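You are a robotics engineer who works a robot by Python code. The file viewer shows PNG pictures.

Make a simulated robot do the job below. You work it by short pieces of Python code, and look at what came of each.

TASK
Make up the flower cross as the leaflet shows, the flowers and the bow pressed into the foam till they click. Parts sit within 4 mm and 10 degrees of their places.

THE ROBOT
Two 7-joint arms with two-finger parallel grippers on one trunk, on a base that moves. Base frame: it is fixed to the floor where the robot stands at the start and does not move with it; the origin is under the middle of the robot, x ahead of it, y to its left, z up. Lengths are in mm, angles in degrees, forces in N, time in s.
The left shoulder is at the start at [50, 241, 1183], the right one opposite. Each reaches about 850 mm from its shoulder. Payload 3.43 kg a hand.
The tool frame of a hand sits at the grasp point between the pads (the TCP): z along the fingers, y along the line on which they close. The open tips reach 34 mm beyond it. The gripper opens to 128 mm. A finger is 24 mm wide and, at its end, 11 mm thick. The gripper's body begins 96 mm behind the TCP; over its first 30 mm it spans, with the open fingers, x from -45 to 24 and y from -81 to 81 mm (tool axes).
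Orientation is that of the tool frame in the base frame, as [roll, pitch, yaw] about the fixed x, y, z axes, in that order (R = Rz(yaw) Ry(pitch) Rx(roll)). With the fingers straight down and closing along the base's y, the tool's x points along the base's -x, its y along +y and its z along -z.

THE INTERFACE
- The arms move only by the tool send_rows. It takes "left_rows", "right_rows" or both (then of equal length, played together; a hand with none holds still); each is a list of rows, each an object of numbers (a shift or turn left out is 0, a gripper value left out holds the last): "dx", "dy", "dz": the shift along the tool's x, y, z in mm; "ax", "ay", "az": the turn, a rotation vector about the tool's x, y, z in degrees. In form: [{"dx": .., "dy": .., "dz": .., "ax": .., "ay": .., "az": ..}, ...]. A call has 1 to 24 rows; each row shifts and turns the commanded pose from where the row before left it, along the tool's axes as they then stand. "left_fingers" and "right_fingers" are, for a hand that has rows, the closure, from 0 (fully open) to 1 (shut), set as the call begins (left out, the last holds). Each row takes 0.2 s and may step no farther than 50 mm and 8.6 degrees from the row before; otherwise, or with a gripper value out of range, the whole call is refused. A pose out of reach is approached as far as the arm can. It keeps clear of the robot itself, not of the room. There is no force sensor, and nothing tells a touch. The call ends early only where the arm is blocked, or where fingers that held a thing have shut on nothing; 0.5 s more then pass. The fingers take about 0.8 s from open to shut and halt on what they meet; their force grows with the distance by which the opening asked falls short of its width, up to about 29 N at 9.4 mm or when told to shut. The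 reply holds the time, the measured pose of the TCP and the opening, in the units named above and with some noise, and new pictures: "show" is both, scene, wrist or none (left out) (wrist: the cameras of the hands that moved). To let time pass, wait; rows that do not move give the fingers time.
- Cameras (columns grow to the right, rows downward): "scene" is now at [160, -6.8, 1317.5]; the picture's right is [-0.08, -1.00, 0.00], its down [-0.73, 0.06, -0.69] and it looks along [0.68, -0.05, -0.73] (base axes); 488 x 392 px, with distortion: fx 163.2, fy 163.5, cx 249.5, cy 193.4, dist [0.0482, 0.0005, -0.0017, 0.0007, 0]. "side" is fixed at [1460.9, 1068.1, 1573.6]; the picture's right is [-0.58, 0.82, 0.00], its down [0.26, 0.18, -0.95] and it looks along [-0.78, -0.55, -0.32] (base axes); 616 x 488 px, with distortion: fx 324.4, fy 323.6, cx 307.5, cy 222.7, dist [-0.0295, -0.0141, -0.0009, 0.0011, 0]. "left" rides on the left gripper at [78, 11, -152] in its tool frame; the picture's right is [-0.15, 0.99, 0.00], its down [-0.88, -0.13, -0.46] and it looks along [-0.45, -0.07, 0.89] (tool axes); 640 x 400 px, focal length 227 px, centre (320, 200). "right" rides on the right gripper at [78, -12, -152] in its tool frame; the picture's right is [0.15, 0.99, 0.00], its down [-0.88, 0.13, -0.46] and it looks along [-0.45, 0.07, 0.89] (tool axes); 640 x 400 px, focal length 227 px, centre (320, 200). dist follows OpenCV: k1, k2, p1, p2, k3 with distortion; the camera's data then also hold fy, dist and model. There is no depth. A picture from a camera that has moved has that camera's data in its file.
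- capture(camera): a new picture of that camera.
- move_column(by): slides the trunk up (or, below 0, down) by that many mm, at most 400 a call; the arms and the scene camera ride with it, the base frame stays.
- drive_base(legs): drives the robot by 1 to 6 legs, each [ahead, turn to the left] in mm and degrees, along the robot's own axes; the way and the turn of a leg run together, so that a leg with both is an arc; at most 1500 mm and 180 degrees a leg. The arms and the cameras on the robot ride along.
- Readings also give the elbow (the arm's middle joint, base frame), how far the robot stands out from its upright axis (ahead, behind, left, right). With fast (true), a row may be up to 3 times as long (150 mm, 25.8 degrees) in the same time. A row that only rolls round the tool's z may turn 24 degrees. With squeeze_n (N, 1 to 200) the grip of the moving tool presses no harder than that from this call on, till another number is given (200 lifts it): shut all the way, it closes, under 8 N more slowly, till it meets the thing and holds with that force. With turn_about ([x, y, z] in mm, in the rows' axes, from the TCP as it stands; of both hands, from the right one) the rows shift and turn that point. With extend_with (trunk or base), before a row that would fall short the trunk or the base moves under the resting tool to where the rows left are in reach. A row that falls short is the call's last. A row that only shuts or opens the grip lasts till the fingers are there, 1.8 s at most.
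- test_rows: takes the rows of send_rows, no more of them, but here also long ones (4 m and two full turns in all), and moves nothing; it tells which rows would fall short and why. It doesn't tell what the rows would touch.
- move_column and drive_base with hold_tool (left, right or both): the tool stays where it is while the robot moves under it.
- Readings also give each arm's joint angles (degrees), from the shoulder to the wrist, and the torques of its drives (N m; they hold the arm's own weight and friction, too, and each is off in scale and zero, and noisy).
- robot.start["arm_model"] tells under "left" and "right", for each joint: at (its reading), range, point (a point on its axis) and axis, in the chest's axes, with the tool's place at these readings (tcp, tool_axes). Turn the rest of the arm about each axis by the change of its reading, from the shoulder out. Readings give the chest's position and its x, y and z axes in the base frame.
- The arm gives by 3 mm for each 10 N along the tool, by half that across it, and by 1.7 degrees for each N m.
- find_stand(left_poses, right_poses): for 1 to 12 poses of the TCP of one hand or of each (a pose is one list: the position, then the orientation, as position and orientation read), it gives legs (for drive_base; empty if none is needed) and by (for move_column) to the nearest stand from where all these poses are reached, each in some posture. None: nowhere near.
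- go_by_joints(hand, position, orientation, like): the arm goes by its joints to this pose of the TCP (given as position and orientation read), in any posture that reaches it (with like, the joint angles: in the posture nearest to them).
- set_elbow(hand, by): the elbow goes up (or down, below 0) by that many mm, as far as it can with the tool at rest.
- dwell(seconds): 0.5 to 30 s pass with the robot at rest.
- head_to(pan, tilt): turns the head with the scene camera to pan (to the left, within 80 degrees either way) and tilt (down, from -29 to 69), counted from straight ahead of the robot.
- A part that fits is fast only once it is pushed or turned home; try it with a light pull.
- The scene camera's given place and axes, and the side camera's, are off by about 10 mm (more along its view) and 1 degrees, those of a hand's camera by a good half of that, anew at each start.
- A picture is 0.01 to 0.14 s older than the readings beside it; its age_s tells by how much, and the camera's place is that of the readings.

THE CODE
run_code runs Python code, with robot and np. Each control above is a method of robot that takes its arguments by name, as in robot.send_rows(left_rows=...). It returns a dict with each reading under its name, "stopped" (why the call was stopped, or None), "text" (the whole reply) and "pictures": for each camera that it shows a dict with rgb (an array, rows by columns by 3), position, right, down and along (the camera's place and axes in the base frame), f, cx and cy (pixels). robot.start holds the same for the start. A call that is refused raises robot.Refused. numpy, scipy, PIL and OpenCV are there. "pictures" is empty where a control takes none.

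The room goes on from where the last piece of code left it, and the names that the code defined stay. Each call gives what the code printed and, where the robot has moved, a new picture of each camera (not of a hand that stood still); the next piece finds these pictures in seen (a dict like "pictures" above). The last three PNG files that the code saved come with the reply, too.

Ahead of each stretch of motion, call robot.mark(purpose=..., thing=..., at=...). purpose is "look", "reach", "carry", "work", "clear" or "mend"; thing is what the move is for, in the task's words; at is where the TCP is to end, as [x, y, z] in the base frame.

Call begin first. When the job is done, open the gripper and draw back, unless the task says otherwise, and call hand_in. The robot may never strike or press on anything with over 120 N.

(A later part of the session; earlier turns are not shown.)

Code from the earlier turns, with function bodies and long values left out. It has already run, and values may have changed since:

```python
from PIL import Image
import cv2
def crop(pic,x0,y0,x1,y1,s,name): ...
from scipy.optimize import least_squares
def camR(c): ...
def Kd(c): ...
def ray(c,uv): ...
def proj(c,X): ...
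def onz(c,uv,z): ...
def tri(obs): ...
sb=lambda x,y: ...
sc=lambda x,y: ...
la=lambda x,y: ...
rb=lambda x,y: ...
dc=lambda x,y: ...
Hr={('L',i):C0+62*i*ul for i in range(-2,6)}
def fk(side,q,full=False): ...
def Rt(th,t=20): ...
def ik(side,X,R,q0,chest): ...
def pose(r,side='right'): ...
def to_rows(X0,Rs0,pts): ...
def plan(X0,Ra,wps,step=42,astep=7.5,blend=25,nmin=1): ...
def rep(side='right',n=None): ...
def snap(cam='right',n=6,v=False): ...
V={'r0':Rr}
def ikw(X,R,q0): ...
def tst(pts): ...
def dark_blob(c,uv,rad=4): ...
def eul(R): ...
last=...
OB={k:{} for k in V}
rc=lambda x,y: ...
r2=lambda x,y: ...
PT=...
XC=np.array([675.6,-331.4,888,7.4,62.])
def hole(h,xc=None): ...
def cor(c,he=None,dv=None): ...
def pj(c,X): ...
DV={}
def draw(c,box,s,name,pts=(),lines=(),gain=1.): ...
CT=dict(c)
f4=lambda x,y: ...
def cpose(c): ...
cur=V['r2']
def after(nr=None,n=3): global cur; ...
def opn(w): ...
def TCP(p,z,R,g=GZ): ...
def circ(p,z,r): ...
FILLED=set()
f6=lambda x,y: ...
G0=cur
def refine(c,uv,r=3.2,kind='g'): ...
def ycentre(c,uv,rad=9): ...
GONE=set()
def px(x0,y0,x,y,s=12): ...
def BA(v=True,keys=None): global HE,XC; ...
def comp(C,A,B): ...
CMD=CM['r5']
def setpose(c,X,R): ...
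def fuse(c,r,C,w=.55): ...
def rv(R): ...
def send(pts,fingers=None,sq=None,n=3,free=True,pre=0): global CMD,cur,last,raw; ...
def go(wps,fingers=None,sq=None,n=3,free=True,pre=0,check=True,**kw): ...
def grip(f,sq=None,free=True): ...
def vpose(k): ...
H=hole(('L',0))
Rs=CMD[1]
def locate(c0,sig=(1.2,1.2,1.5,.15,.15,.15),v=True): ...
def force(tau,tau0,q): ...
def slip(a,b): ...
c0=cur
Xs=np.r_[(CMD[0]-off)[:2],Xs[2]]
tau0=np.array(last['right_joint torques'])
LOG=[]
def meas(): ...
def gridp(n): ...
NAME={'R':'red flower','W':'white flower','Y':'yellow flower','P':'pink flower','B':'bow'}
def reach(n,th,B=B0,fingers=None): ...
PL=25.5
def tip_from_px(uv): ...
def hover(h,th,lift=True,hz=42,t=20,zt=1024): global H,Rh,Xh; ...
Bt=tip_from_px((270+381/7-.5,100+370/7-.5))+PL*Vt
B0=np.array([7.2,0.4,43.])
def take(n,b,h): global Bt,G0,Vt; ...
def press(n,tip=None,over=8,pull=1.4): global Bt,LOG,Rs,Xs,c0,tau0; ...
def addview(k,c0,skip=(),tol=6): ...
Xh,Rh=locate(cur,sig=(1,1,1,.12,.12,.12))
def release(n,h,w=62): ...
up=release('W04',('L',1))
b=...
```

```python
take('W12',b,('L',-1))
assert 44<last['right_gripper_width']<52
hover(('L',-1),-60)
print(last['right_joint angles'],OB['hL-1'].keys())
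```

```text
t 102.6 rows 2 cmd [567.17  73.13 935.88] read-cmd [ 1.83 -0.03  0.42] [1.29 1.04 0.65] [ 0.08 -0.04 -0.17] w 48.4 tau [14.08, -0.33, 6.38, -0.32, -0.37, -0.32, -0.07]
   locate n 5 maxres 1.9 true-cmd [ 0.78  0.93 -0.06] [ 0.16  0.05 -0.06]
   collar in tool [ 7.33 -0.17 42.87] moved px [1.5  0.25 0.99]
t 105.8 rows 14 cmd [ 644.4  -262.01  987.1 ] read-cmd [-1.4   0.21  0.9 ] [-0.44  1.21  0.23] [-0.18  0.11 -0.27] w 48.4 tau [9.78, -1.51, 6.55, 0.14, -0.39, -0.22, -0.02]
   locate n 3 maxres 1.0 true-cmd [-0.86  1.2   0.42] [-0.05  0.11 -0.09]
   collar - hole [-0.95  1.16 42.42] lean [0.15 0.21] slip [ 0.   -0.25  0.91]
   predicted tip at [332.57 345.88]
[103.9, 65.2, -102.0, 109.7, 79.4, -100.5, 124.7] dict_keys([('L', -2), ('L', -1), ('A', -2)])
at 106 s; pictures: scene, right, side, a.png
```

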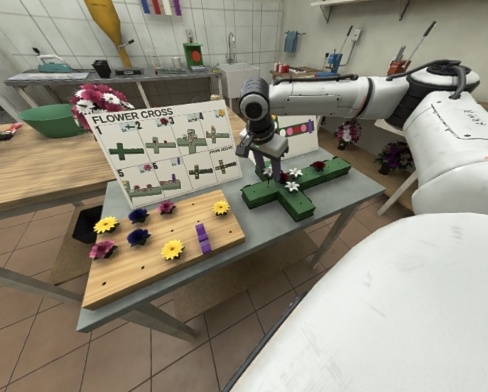

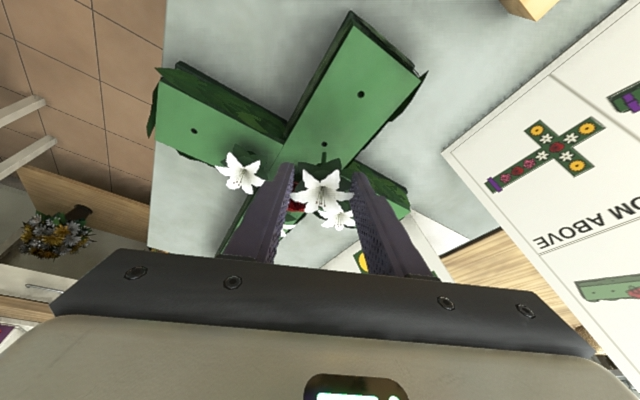

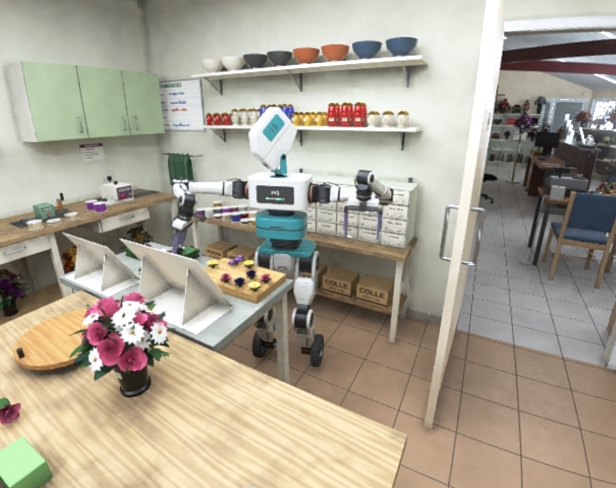

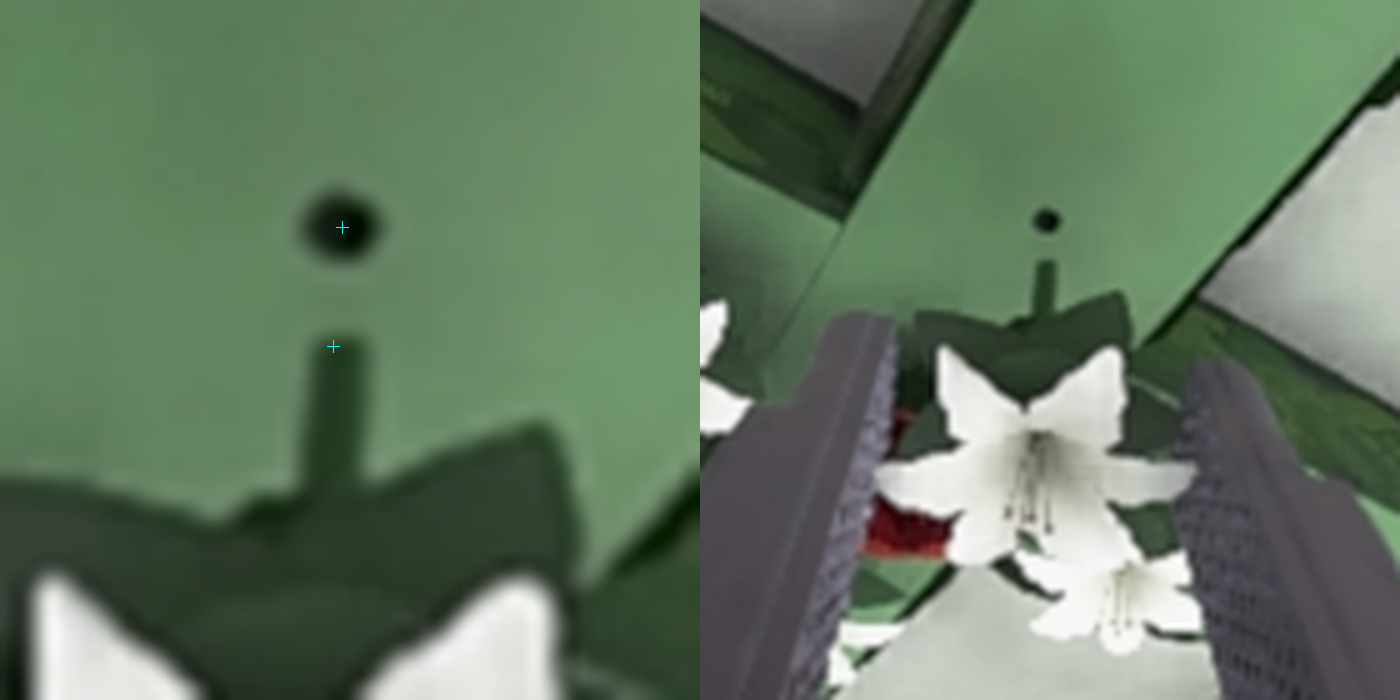

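```python
ok=press('W12',(338,355),pull=1.4)
if ok:
    up=release('W12',('L',-1))
    if up>0.4:b=reach('Y14',-12,B0)
```

```text
tip correction [-0.63  0.48  0.23]
t 107.0 rows 4 cmd [ 644.37 -262.54  961.1 ] read-cmd [0.23 0.24 2.  ] [0.22 1.79 0.25] [ 0.04  0.13 -0.23] w 48.4 tau [9.5, -1.16, 6.36, 0.22, -0.46, -0.2, -0.08]
t 108.0 rows 4 cmd [ 644.37 -262.54  937.1 ] read-cmd [-0.17 -0.66  6.5 ] [0.11 0.72 7.51] [-0.27  0.06 -0.27] w 48.4 tau [5.48, -2.3, 3.38, 0.65, 0.46, 1.26, 0.07]
t 108.8 rows 3 cmd [ 644.37 -262.54  944.89] read-cmd [ 0.03 -0.66 -1.19] [0.86 0.83 0.19] [-0.23  0.41 -0.27] w 48.4 tau [10.96, -0.98, 7.53, -0.26, -0.96, -0.38, -0.08]
[[ 16.     0.84  -0.45  16.25  -0.06  -0.49  -0.5    0.  ]
 [ -8.     0.58  -0.84  -1.46   1.41   2.76 -13.25   0.  ]
 [ -0.21   0.58  -0.9   -1.53   1.03  -1.14   2.98   0.  ]]
HOLDS
t 109.6 rows 1 cmd [ 644.37 -262.54  944.89] read-cmd [ 0.03 -1.06  0.61] [0.09 0.15 1.3 ] [-0.08 -0.26 -0.23] w 62.7 tau [10.13, -1.14, 6.46, 0.34, -0.45, -0.23, -0.01]
   on release hand moved [-0.17 -0.35  1.33] pull was [ 1.57 -0.59  2.  ] flower px [ 0.5  -1.5   0.99] expected if fast [ 0.31 -1.39]
t 112.4 rows 12 cmd [583.89 -79.61 935.88] read-cmd [ 0.91 -0.89 -0.88] [-0.17 -1.33  0.8 ] [0. 0. 0.] w 62.7 tau [11.13, -0.18, 6.2, 0.53, -0.42, -0.13, -0.07]
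   locate n 5 maxres 1.4 true-cmd [ 1.23 -1.06  0.39] [ 0.01 -0.04  0.01]
   collar in tool [ 8.7   1.16 42.88]
at 112 s; pictures: scene, right, side, a.png
```

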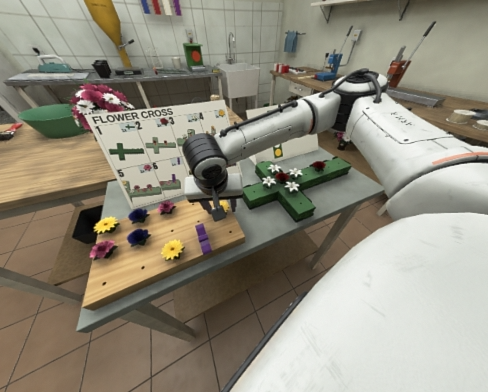

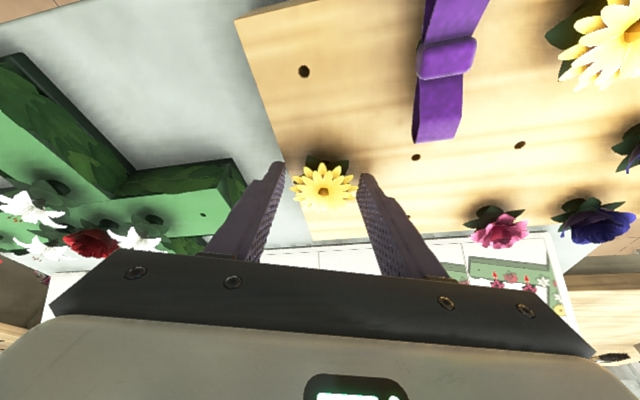

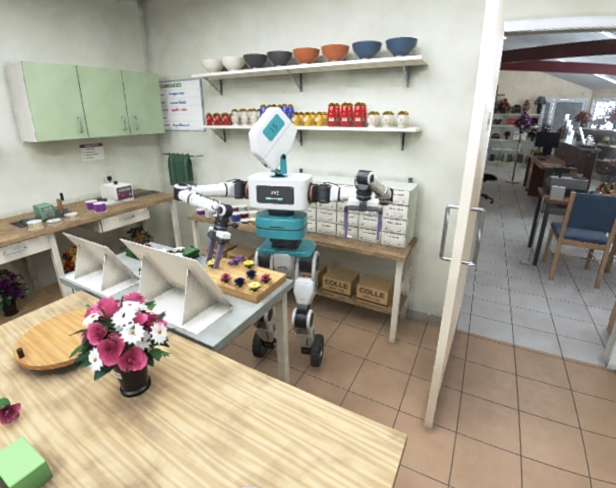

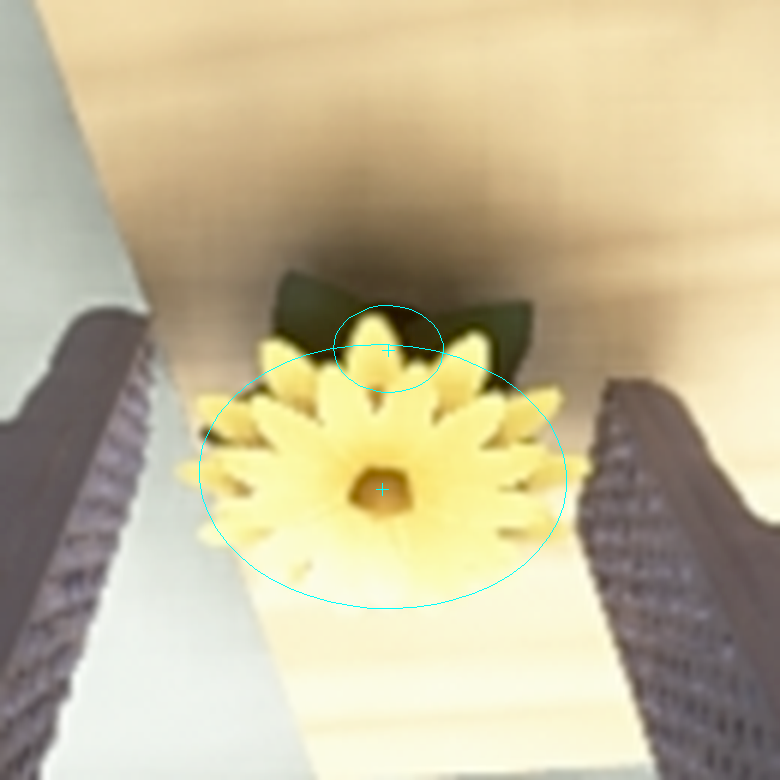

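```python
take('Y14',b,('A',2))
assert 44<last['right_gripper_width']<53
hover(('A',2),-8)
print(last['right_joint angles'],OB['hA2'].keys())
```

```text
t 113.6 rows 2 cmd [584.03 -78.95 935.88] read-cmd [1.07 0.15 1.62] [ 0.8  -0.3   1.18] [ 0.09 -0.02  0.03] w 46.5 tau [11.31, -0.68, 6.18, 0.27, -0.41, -0.21, -0.06]
   locate n 6 maxres 2.5 true-cmd [0.76 0.13 0.54] [0.08 0.01 0.05]
   collar in tool [ 8.04 -0.62 43.27] moved px [-1.5  -0.25  0.96]
t 116.4 rows 12 cmd [ 762.86 -311.97  987.72] read-cmd [ 1.04 -1.23  1.38] [ 1.84  0.84 -0.13] [ 0.11  0.09 -0.17] w 46.5 tau [10.27, -1.41, 6.94, 0.37, -0.31, 0.2, -0.03]
   locate n 1 maxres 0.9 true-cmd [ 1.49 -0.49  0.83] [ 0.04  0.01 -0.1 ]
   collar - hole [ 1.48 -0.47 42.82] lean [-0.01  0.03] slip [0.   0.   0.91]
   predicted tip at [327.85 332.81]
[100.5, 71.0, -98.7, 89.2, 78.4, -78.1, 49.5] dict_keys([('A', 2)])
at 116 s; pictures: scene, right, side, a.png
```

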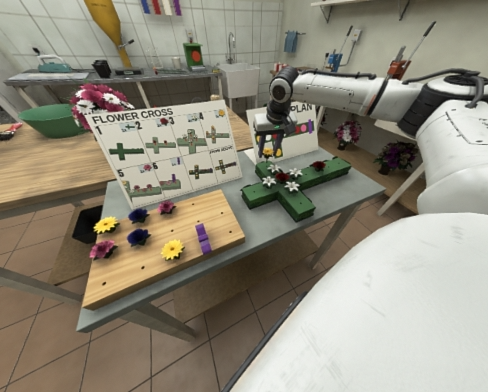

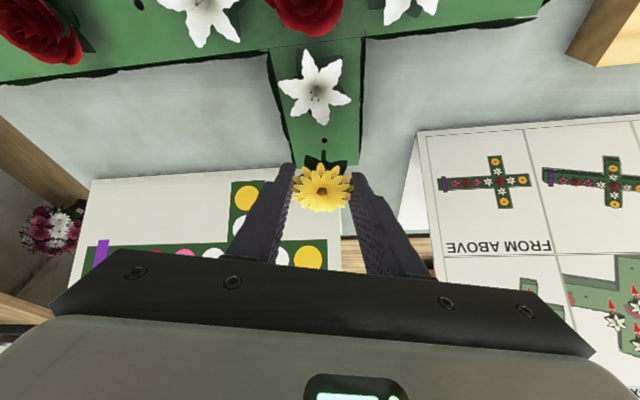

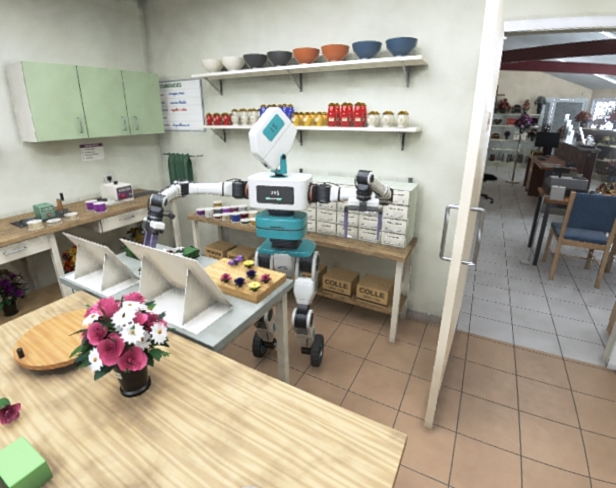

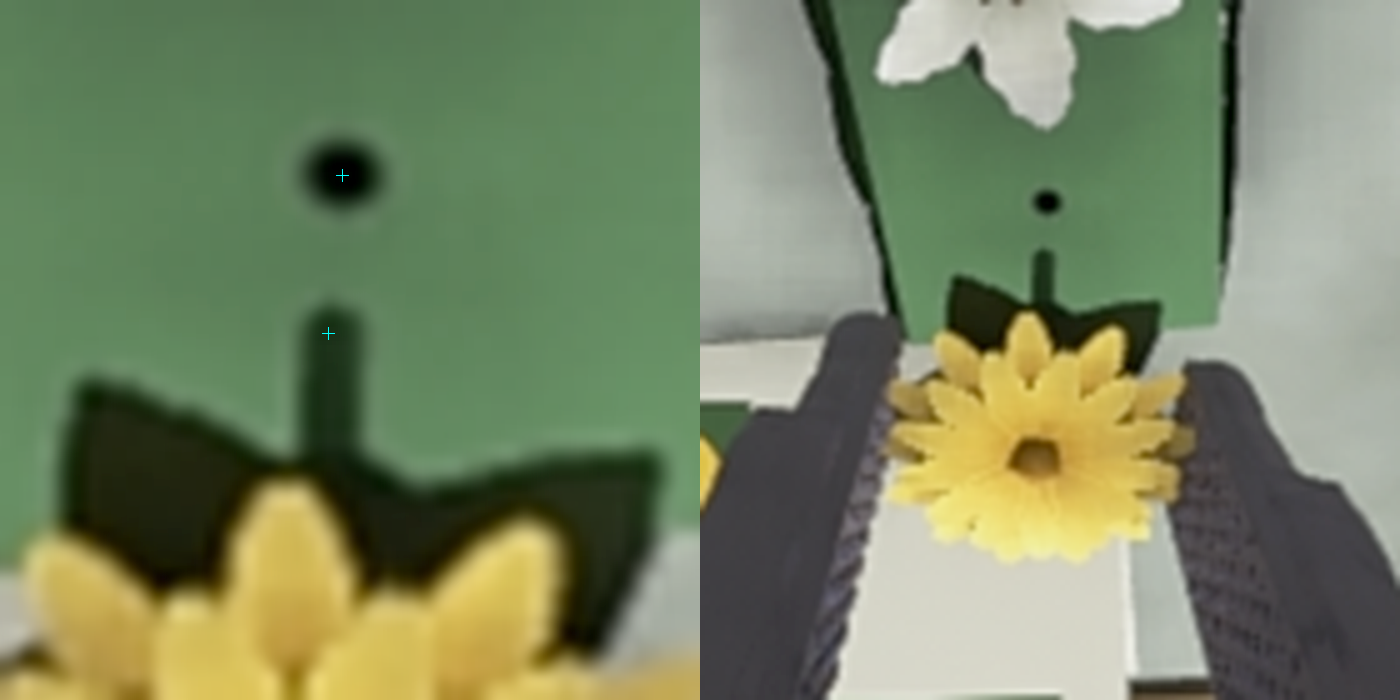

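```python
def relmove(a,b):
    ga,gb=[cv2.cvtColor(c['rgb'],cv2.COLOR_RGB2GRAY).astype(float) for c in (a,b)];gb=gb*ga[:250].mean()/gb[:250].mean()
    ga,gb=ga.clip(0,255).astype(np.uint8),gb.clip(0,255).astype(np.uint8)
    k=cor(a);yy,xx=np.mgrid[:400,:640];v=np.dstack([(xx-320)/k['f'],(yy-200)/k['f'],np.ones_like(xx)])@camR(k).T
    W=k['position']+v*((912-k['position'][2])/v[...,2:]);an=np.radians(XC[3]);d=W[...,:2]-XC[:2]
    f,l=d@[np.cos(an),np.sin(an)],d@[np.sin(an),-np.cos(an)]
    m=(((abs(f)<45)&(l>-165)&(l<335))|((abs(l)<45)&(abs(f)<165)))&(yy<235)&(yy>8)&(xx>8)&(xx<632)
    m=m.astype(np.uint8);cv2.fillPoly(m,[np.array([[265,142],[385,150],[460,280],[175,260]])],0)
    p=cv2.goodFeaturesToTrack(ga,80,0.02,6,mask=m)
    if p is None:return None
    q,st,_=cv2.calcOpticalFlowPyrLK(ga,gb,p,None,winSize=(13,13),maxLevel=1);p,q=p[st[:,0]>0,0],q[st[:,0]>0,0]
    P3=W[p[:,1].round().astype(int),p[:,0].round().astype(int)];X0=cpose(a)[0]+cpose(a)[1]@Bt
    fn=lambda d:np.r_[d/[2,2,2,.3,.3,.3],((pj(k,X0+(P3-X0-d[:3])@cv2.Rodrigues(np.radians(d[3:]))[0])-q)/.12).ravel()]
    return least_squares(fn,np.zeros(6),loss='soft_l1').x[:3]
def press(n,tip=None,over=8,pull=1.4):
    global Xs,Rs,tau0,c0,LOG,Bt,cp
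    if tip is not None:
        Bn=tip_from_px((300+tip[0]/14-.5,128+tip[1]/14-.5))+PL*Vt;print('   tip correction',Bn-Bt);Bt=Bn
    Rs=CMD[1];Xn=H-Rs@Bt;d=(Xh+Rh@Bt)-(CMD[0]+Rs@Bt)
    Xs=Xn-d*[.75,.75,0];c0=cur;LOG=[];tau0=np.array(last['right_joint torques'])
    go([(Xs+[0,0,16],Rs)],step=10,free=False);o,F,s=meas()
    if o[2]>18.5 or abs(s[1])>1.5:print(np.array(LOG));return False
    robot.mark(purpose='work',thing='press the %s into the foam till it clicks'%NAME[n[0]],at=Xs.round().tolist())
    go([(Xs+[0,0,-over],Rs)],step=8,free=False);o1,F,s=meas();cp=cur
    if abs(o1[2]+.4)>1.8:print(np.array(LOG));return False
    robot.mark(purpose='work',thing='light pull on the '+NAME[n[0]],at=Xs.round().tolist())
    z=o1[2]+pull-0.5*(o[2]-16)
    send([(Xs+[0,0,v],Rs) for v in (-over+(z+over)*.45,z-1.2,z)],free=False);o2,F,s=meas()
    m=relmove(cp,cur);print(np.array(LOG),'moved under the pull',m);ok=abs(m[2])<0.3;print('HOLDS' if ok else 'NOT FAST');return ok
def release(n,h,w=62):
    robot.mark(purpose='clear',thing=NAME[n[0]],at=np.r_[CMD[0][:2],1005].round().tolist())
    ca=cur;ta=np.array(last['right_joint torques'])
    grip(opn(w),free=False);m=relmove(ca,cur)
    print('   on release hand moved',m,'pull was',force(ta,np.array(last['right_joint torques']),last['right_joint angles']),'flower px',slip(ca,cur))
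    FILLED.add(h);PT['h'+n]=gridp(n);return m[2]
ok=press('Y14',(332,328))
```

```text
tip correction [ 0.41  0.22 -0.15]
t 117.5 rows 4 cmd [ 762.15 -311.9   961.72] read-cmd [ 0.25 -0.1   0.68] [-0.21 -0.08  0.82] [-0.  -0.  -0.2] w 46.5 tau [9.72, -1.42, 6.74, 0.27, -0.17, 0.03, -0.08]
t 118.6 rows 4 cmd [ 762.15 -311.9   937.72] read-cmd [ 0.25 -1.8   8.38] [-0.18 -0.55  7.89] [ 0.05 -0.31 -0.27] w 46.5 tau [3.72, -2.06, 2.78, 2.51, 1.32, -0.27, 0.03]
t 119.4 rows 3 cmd [ 762.15 -311.9   946.7 ] read-cmd [ 0.55 -1.9  -0.6 ] [ 0.23 -0.1  -0.72] [ 0.19 -0.03 -0.23] w 46.5 tau [9.88, -2.79, 7.14, 1.07, 0.3, -0.07, -0.06]
[[ 16.    -0.43   0.12  17.13  -0.04  -0.01  -0.9    0.  ]
 [ -8.     0.38  -0.38   0.15  -3.01   3.02 -11.95   0.  ]
 [  0.98   0.27  -0.15   0.22  -1.07   2.28  -0.5    0.  ]] moved under the pull [ 0.13 -0.03  0.24]
HOLDS
at 119 s; pictures: scene, right, side
```

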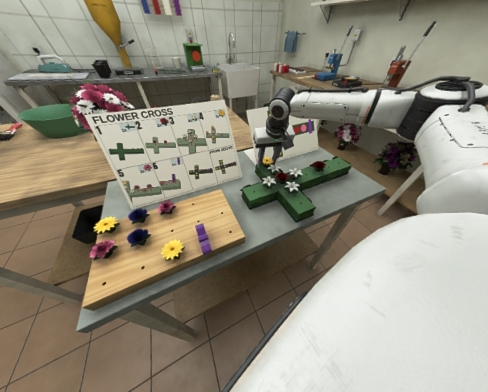

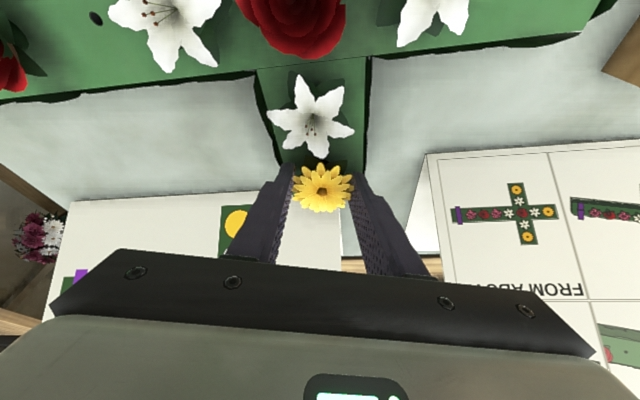

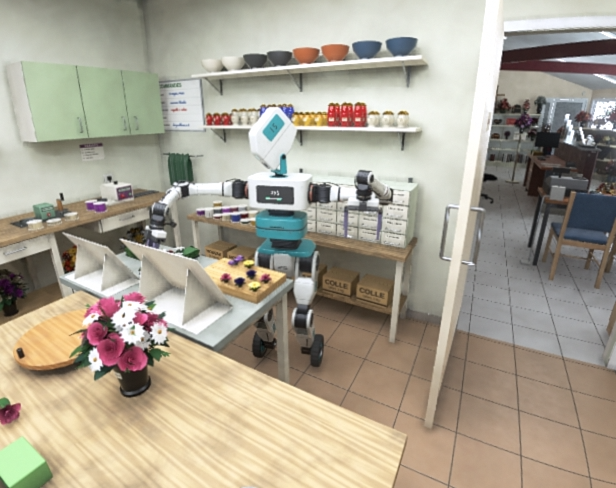

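```python
def more(dz=1.1):
    ca=cur;ta=np.array(last['right_joint torques'])
    send([(CMD[0]+[0,0,dz],CMD[1])],free=False);meas();m=relmove(ca,cur)
    print(np.array(LOG[-1]),'moved',m,'dF',force(last['right_joint torques'],ta,last['right_joint angles']));return abs(m[2])<.25
ok=more()
if ok:
    up=release('Y14',('A',2))
    if up>0.4:b=reach('Y20',0,B0);print(last['right_joint angles'])
```

```text
t 119.8 rows 1 cmd [ 762.15 -311.9   947.8 ] read-cmd [ 0.55 -1.9  -1.7 ] [ 0.29 -0.1  -1.78] [ 0.19 -0.03 -0.23] w 46.5 tau [10.99, -2.18, 7.71, 1.39, 0.31, -0.08, -0.15]
[ 2.08  0.25 -0.18  0.27 -3.31  1.59  2.88  0.  ] moved [0.01 0.01 0.01] dF [-2.24 -0.68  3.38]
t 120.6 rows 1 cmd [ 762.15 -311.9   947.8 ] read-cmd [ 0.35  0.8  -0.  ] [-0.04  0.99  0.31] [ 0.11  0.09 -0.27] w 61.5 tau [10.65, -2.0, 6.98, -0.19, -0.31, 0.06, -0.08]
   on release hand moved [-1.29  1.71  2.05] pull was [-4.75  1.35  3.17] flower px [-2.   -0.75  0.95]
t 124.8 rows 19 cmd [627.32 229.96 935.88] read-cmd [-0.32 -1.76 -0.18] [0.35 0.59 0.68] [-0.19  0.1  -0.27] w 61.5 tau [15.63, 0.58, 4.47, -0.84, -0.45, 0.0, -0.09]
   locate n 3 maxres 0.9 true-cmd [-0.03 -0.06  0.46] [-0.11  0.01 -0.1 ]
   collar in tool [ 7.32  0.56 43.44]
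[91.5, -14.7, -100.6, 41.2, 79.5, -80.2, 80.2]
at 125 s; pictures: scene, right, side, a.png
```

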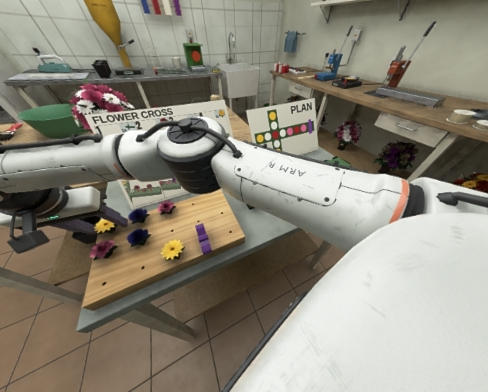

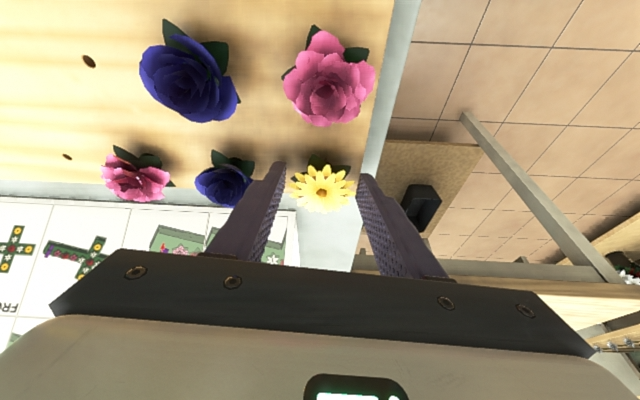

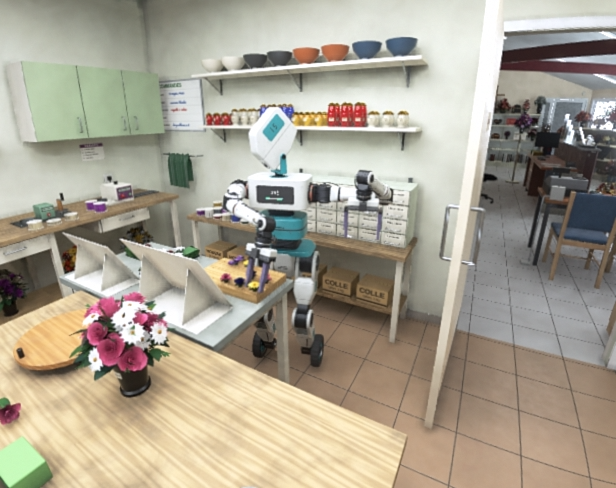

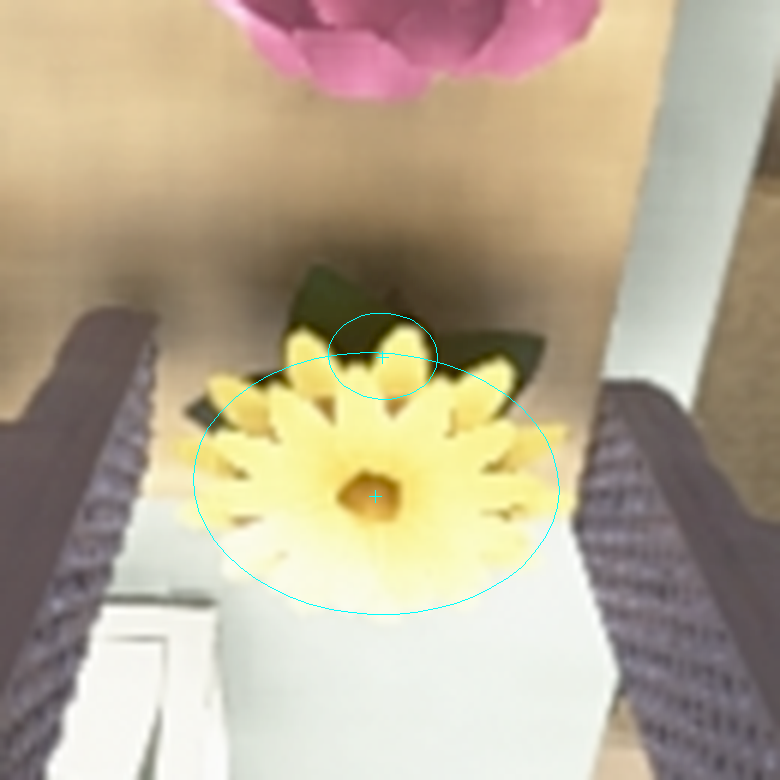

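```python
take('Y20',b,('L',-2))
assert 44<last['right_gripper_width']<53
hover(('L',-2),-57)
print(last['right_joint angles'],OB['hL-2'].keys())
```

```text
t 126.0 rows 1 cmd [627.32 229.96 935.88] read-cmd [-0.02 -1.86  0.12] [0.77 0.43 0.92] [-0.09  0.1  -0.23] w 48.5 tau [15.44, 0.08, 4.12, -0.67, -0.42, -0.03, -0.06]
   locate n 3 maxres 1.0 true-cmd [ 0.36 -0.12  0.56] [-0.09 -0.   -0.04]
   collar in tool [ 7.74  0.59 43.4 ] moved px [ 0.   -0.5   0.97]
t 129.7 rows 16 cmd [ 637.07 -205.13  987.74] read-cmd [ 0.13 -1.97  0.26] [ 1.45  0.66 -0.13] [-0.03 -0.13  0.03] w 48.5 tau [10.7, -1.14, 6.55, -0.43, -0.29, -0.23, -0.11]
   locate n 2 maxres 1.4 true-cmd [ 1.73 -0.65 -0.55] [ 0.03 -0.14  0.09]
   collar - hole [ 1.84 -0.62 41.46] lean [-0.21 -0.08] slip [-0.25 -0.25  0.79]
   predicted tip at [345.82 339.08]
[102.8, 56.9, -101.2, 108.9, 80.9, -100.2, 129.1] dict_keys([('L', -2), ('A', -2)])
at 130 s; pictures: scene, right, side, a.png
```

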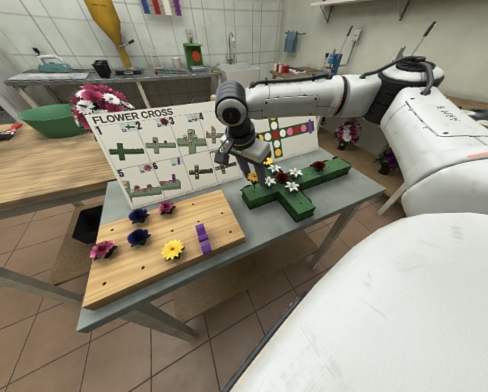

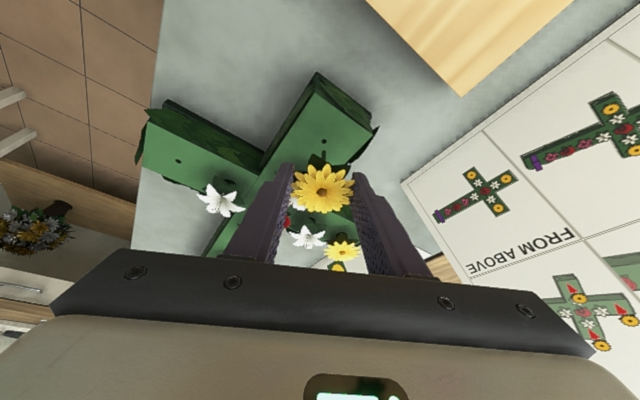

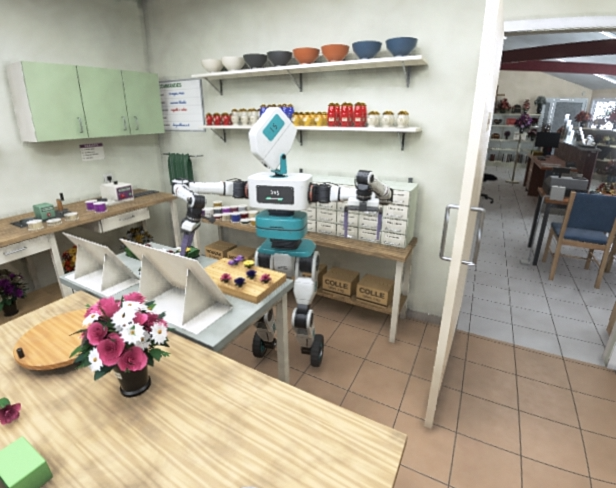

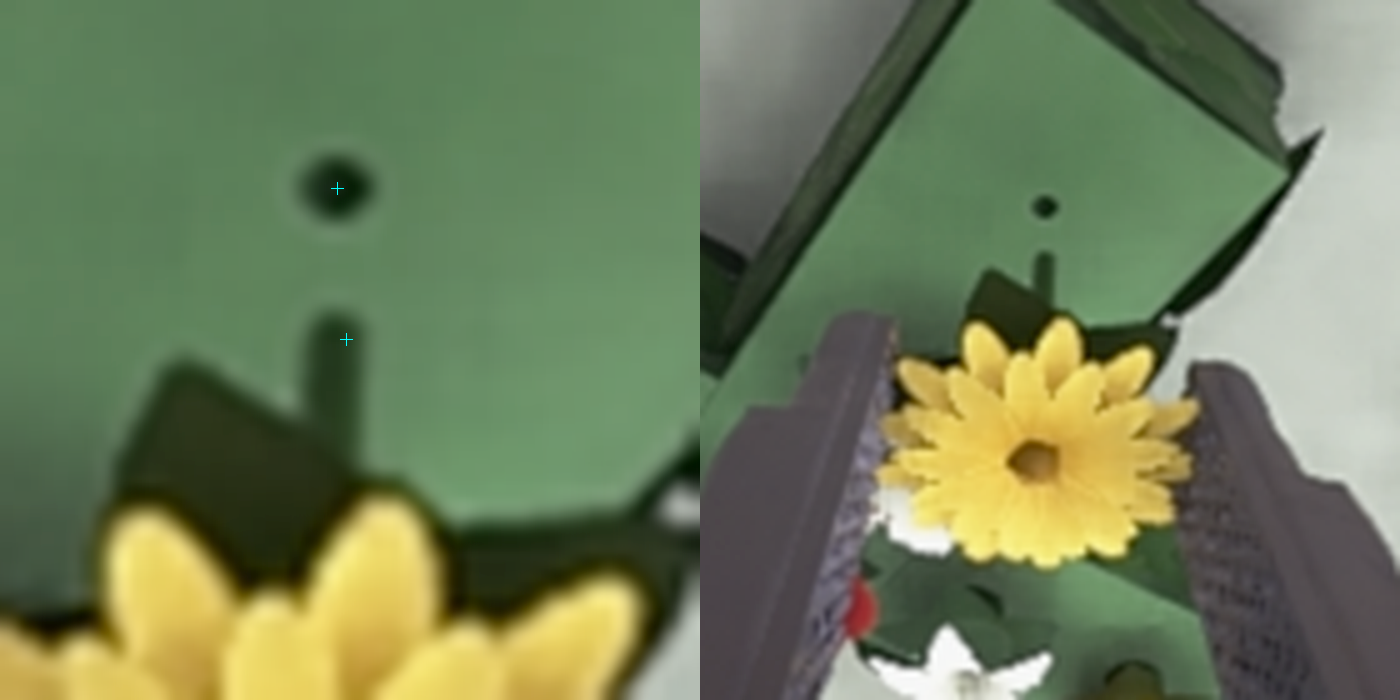

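```python
ok=press('Y20',(336,333),pull=1.6)
if ok and LOG[-1][6]>1.5:
    up=release('Y20',('L',-2))
    if up>0.4:b=reach('Y02',-5,B0);print(last['right_joint angles'])
```

```text
tip correction [ 0.35 -0.74 -0.13]
t 130.8 rows 4 cmd [ 636.5  -204.57  961.74] read-cmd [-0.   -1.13 -0.34] [ 1.57 -0.06 -0.31] [-0.03 -0.13  0.03] w 48.5 tau [10.77, -1.44, 6.35, 0.09, -0.42, -0.24, -0.03]
t 132.3 rows 6 cmd [ 636.5  -204.57  937.74] read-cmd [ 0.1  -0.53  8.96] [1.78 0.74 8.74] [-0.37 -0.35 -0.07] w 48.5 tau [3.41, -3.18, 2.58, 1.19, 0.85, 2.24, 0.09]
t 133.1 rows 3 cmd [ 636.5  -204.57  948.11] read-cmd [ 0.2  -0.73 -1.31] [ 1.96  0.69 -2.55] [-0.34 -0.22 -0.1 ] w 48.5 tau [11.44, -1.44, 7.29, 0.89, 0.15, -0.01, -0.08]
[[ 16.     0.01  -0.03  15.58  -0.77   0.43   0.19   0.  ]
 [ -8.     0.03   0.47   0.55   0.34   6.04 -19.77   0.  ]
 [  2.36   0.18   0.31   0.38  -3.25   1.36   3.26   0.25]] moved under the pull [ 0.02 -0.04 -0.03]
HOLDS
t 134.0 rows 1 cmd [ 636.5  -204.57  948.11] read-cmd [ 0.4  -0.93 -0.21] [ 1.41  2.1  -1.17] [ 0.1  -0.16 -0.03] w 62.2 tau [11.26, -0.81, 6.45, -0.19, -0.27, -0.26, -0.1]
   on release hand moved [-0.85  1.42  1.03] pull was [-2.53  1.99  1.81] flower px [-0.5   0.5   0.96]
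t 137.0 rows 13 cmd [489.14  61.92 935.88] read-cmd [-0.64 -0.02 -0.18] [-0.58  0.84 -0.58] [ 0.15 -0.41 -0.03] w 62.2 tau [12.14, 0.6, 6.3, 0.37, -0.39, -0.2, -0.01]
   locate n 7 maxres 1.0 true-cmd [-0.73  0.19 -0.86] [ 0.12 -0.19 -0.05]
   collar in tool [ 6.34  0.19 42.43]
[96.5, 14.9, -101.3, 112.1, 75.4, -90.2, 125.2]
at 137 s; pictures: scene, right, side, a.png
```

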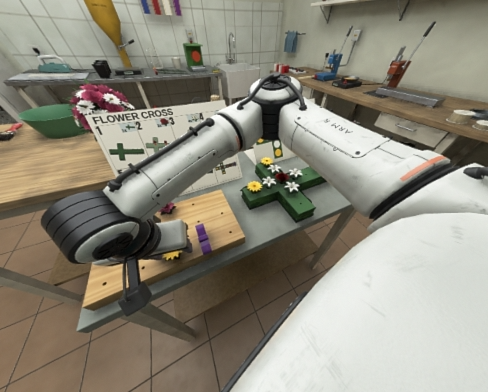

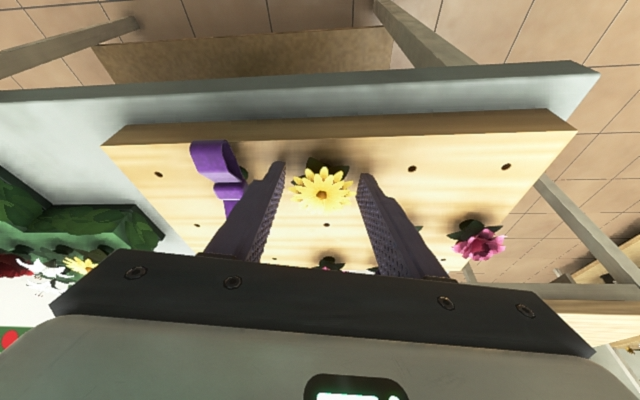

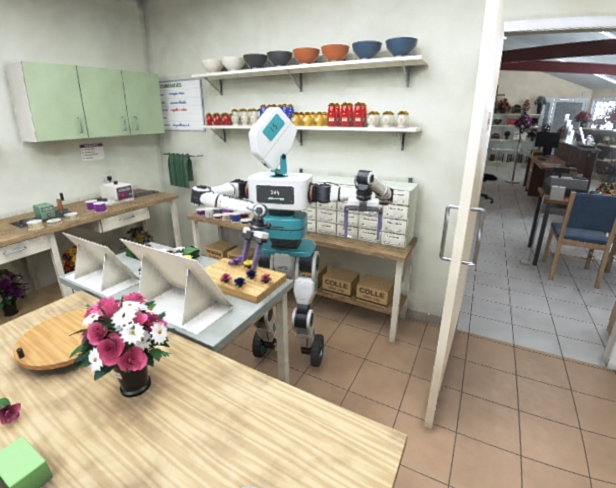

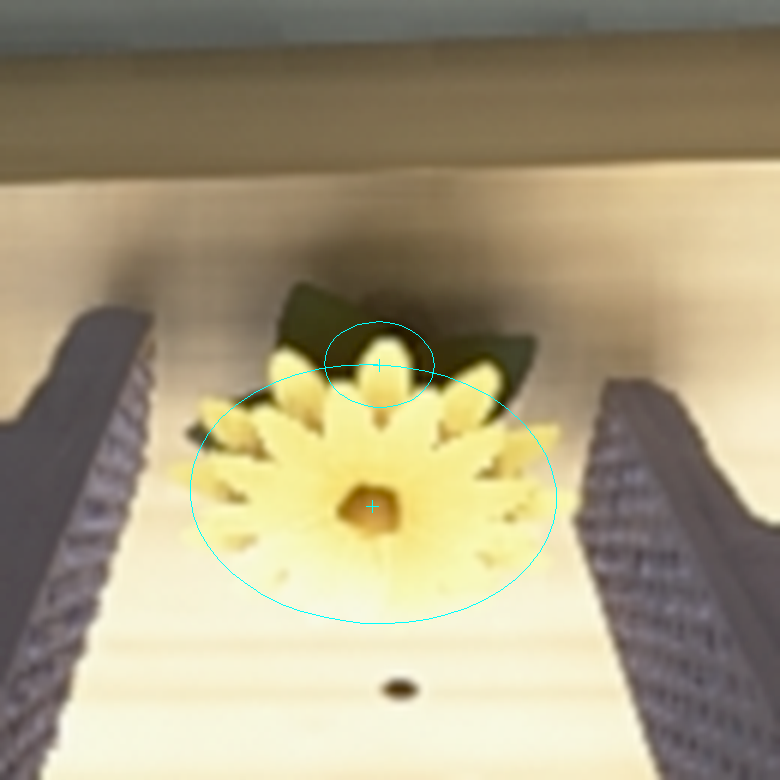

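```python
def hover(h,th,lift=True,hz=42,t=20,zt=1024,via=()):
    global H,Xh,Rh
    R=Rt(th,t);H=hole(h);X=H+[0,0,hz]-R@Bt
    w=[(np.r_[CMD[0][:2],zt],CMD[1])] if lift else []
    go(w+[(np.r_[p,zt],Rt(a,t)) for p,a in via]+[(np.r_[X[:2],zt],R),(X,R)],n=5,step=44)
    Xh,Rh=locate(cur,sig=(.8,.8,.8,.1,.1,.1));addview('h%s%d'%h,cur)
    print('   collar - hole',Xh+Rh@Bt-H,'lean',np.degrees(Rh@Vt)[:2],'slip',slip(G0,cur))
    k=cor(cur,dv=DV['tmp'])
    a=draw(cur,(300,128,350,178),14,None,[pj(k,H),pj(cor(CT),Bt-PL*Vt)],gain=1.2);b=draw(cur,(255,100,395,240),5,None,gain=1.2)
    Image.fromarray(np.hstack([a,b])).save('a.png')
    print('   predicted tip at',(pj(cor(CT),Bt-PL*Vt)+.5-[300,128])*14,last['right_joint angles'])
take('Y02',b,('A',-2))
assert 44<last['right_gripper_width']<53
hover(('A',-2),28,via=[([565,-130],10),([570,-260],22)])
```

```text
t 138.3 rows 1 cmd [489.14  61.92 935.88] read-cmd [-0.34 -0.22 -0.18] [-0.23  0.52 -0.54] [ 0.08 -0.21 -0.27] w 47.4 tau [11.8, 0.66, 6.33, 0.11, -0.39, -0.3, -0.06]
   locate n 7 maxres 1.3 true-cmd [-0.48 -0.04 -0.8 ] [ 0.15 -0.18 -0.02]
   collar in tool [ 6.59  0.36 42.39] moved px [-0.25  0.    0.98]
t 141.8 rows 15 cmd [ 532.09 -343.63  986.4 ] read-cmd [-0.69 -0.37 -2.3 ] [-1.7   0.66 -1.93] [ 0.13 -0.04 -0.37] w 47.4 tau [0.64, -3.34, 5.48, 0.36, -0.26, 0.26, -0.02]
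   locate n 8 maxres 1.4 true-cmd [-0.29 -0.45 -1.94] [-0.02 -0.03 -0.28]
   collar - hole [-0.25 -0.49 40.07] lean [0.04 0.24] slip [0.   0.   0.98]
   predicted tip at [338.76 357.83] [107.0, 115.9, -96.8, 136.1, 85.8, -81.7, 14.9]
at 142 s; pictures: scene, right, side, a.png
```

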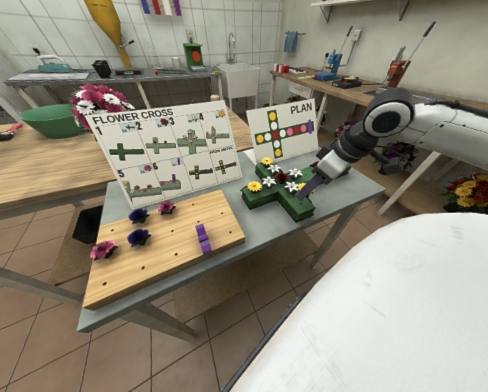

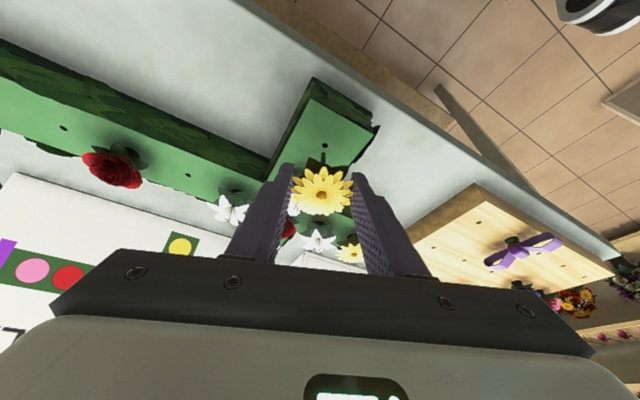

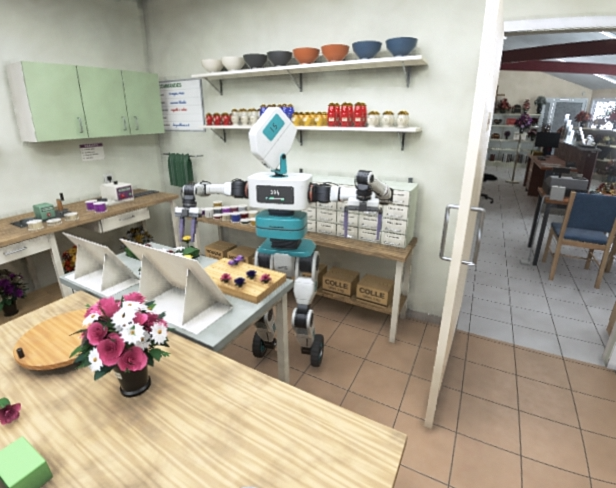

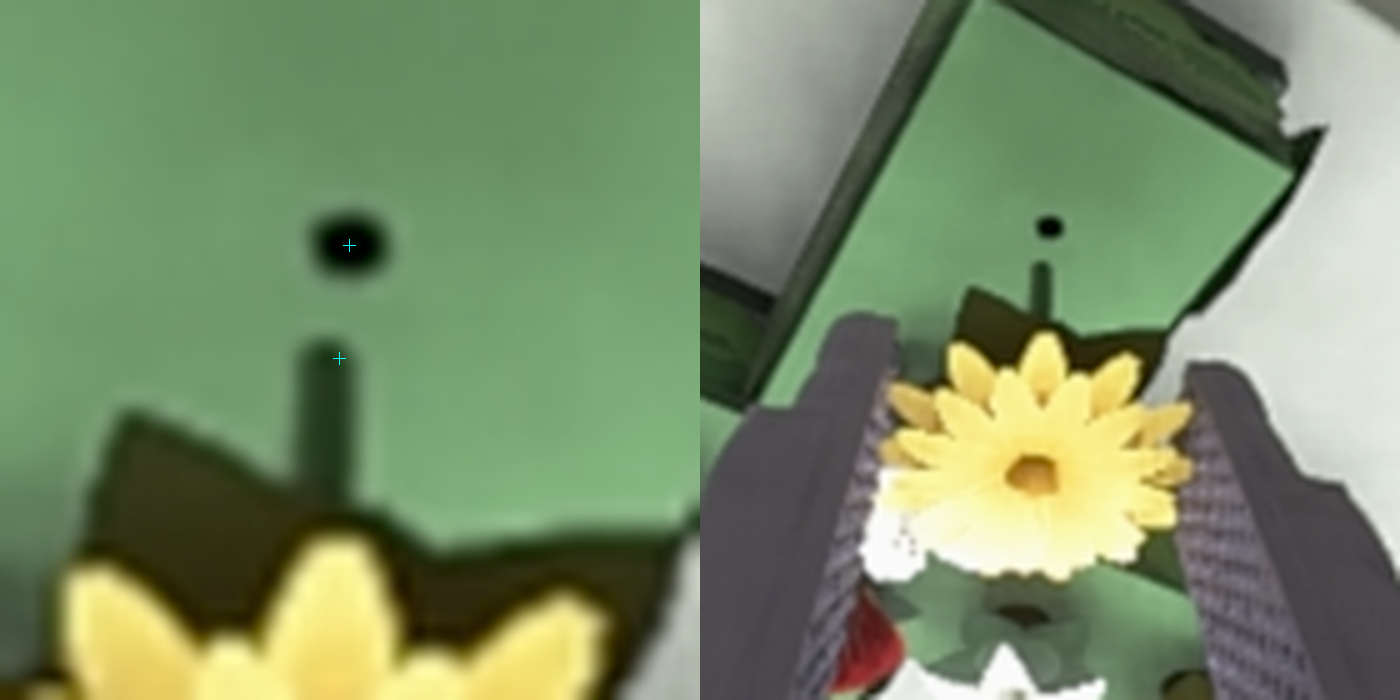

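```python
draw(cur,(470,215,580,290),10,'b.png',gain=1.2)
ok=press('Y02',(326,360),pull=1.4)
if ok and LOG[-1][6]>1.5:
    up=release('Y02',('A',-2))
    if up>0.4:b=reach('P22',-12,B0);print(last['right_joint angles'])
```

```text
tip correction [-0.3  -0.83  0.11]
t 142.9 rows 4 cmd [ 531.6  -342.67  960.4 ] read-cmd [-1.6   0.27 -2.  ] [-1.23 -0.08 -0.71] [ 0.18 -0.13 -0.37] w 47.4 tau [0.49, -2.83, 5.53, 0.5, -0.15, 0.11, -0.12]
t 144.2 rows 6 cmd [ 531.6  -342.67  936.4 ] read-cmd [0.1  0.47 7.6 ] [-0.63 -1.01  7.64] [ 0.29 -0.75 -0.63] w 47.4 tau [-3.98, -1.9, -0.32, 0.54, -0.14, -0.71, -0.16]
t 145.0 rows 3 cmd [ 531.6  -342.67  946.33] read-cmd [ 0.3   0.47 -2.23] [-1.54 -0.25 -2.6 ] [ 0.22 -0.22 -0.47] w 47.4 tau [0.45, -2.93, 6.03, 1.93, 0.15, -0.09, -0.05]
[[ 16.    -0.73  -0.4   14.2   -1.73  -0.89   1.35   0.  ]
 [ -8.     0.07  -0.11  -0.36  -1.22   0.67 -16.71   0.25]
 [  1.94  -0.01  -0.27  -0.41  -5.71  -0.21   5.82   0.25]] moved under the pull [-0.26 -0.24  0.04]
HOLDS
t 145.7 rows 1 cmd [ 531.6  -342.67  946.33] read-cmd [-1.8  -0.23 -0.23] [-1.1  -1.09 -0.89] [ 0.18 -0.13  0.13] w 61.3 tau [0.79, -2.46, 5.83, 1.41, -0.23, 0.17, -0.01]
   on release hand moved [0.04 0.41 0.3 ] pull was [-1.5   0.73  1.08] flower px [-0.25 -1.    0.97]
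at 146 s; pictures: scene, right, side, b.png
```

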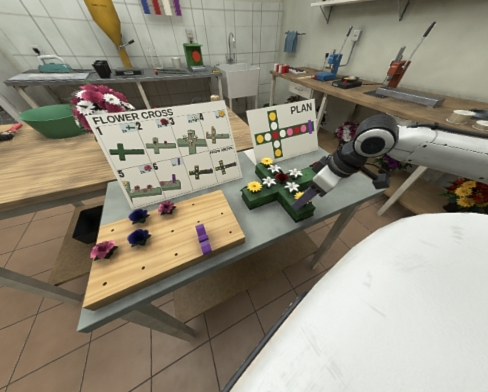

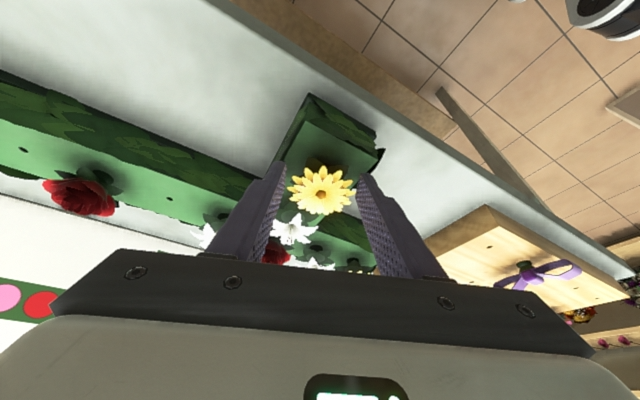

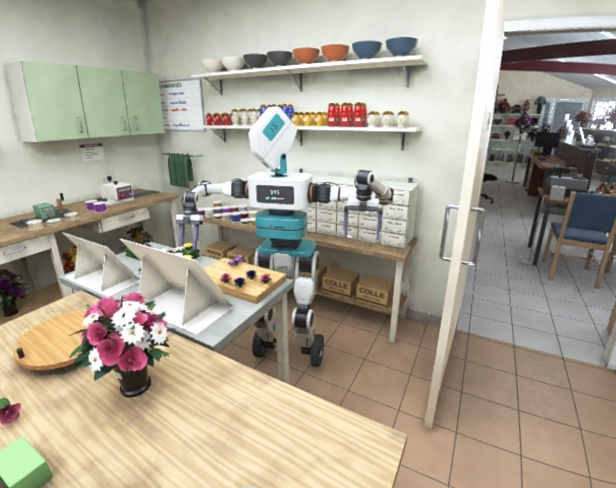

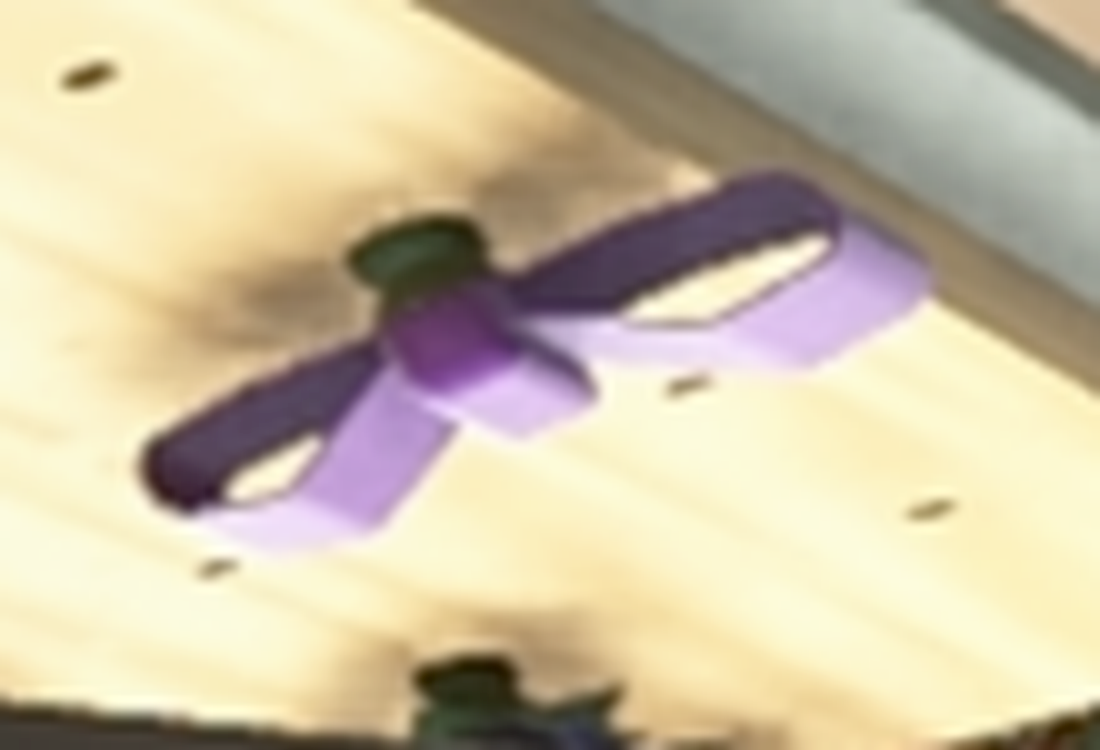

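```python
X,R=locate(cur);print(X+R@Bt-H)
c=fuse(snap(n=6),last,CMD,1e-6);X,R=locate(c);print(X+R@Bt-H, relmove(cp,c), slip(cp,c))
```

```text
locate n 5 maxres 0.6 true-cmd [-0.85 -0.65 -1.19] [ 0.17 -0.22  0.09]
[-0.5  -0.14  0.79]
   locate n 5 maxres 0.6 true-cmd [-0.86 -0.65 -1.19] [ 0.17 -0.22  0.1 ]
[-0.51 -0.14  0.79] [-0.52  0.01  0.78] [-0.5  -1.    0.97]
at 146 s; pictures: none, as the robot has not moved
```

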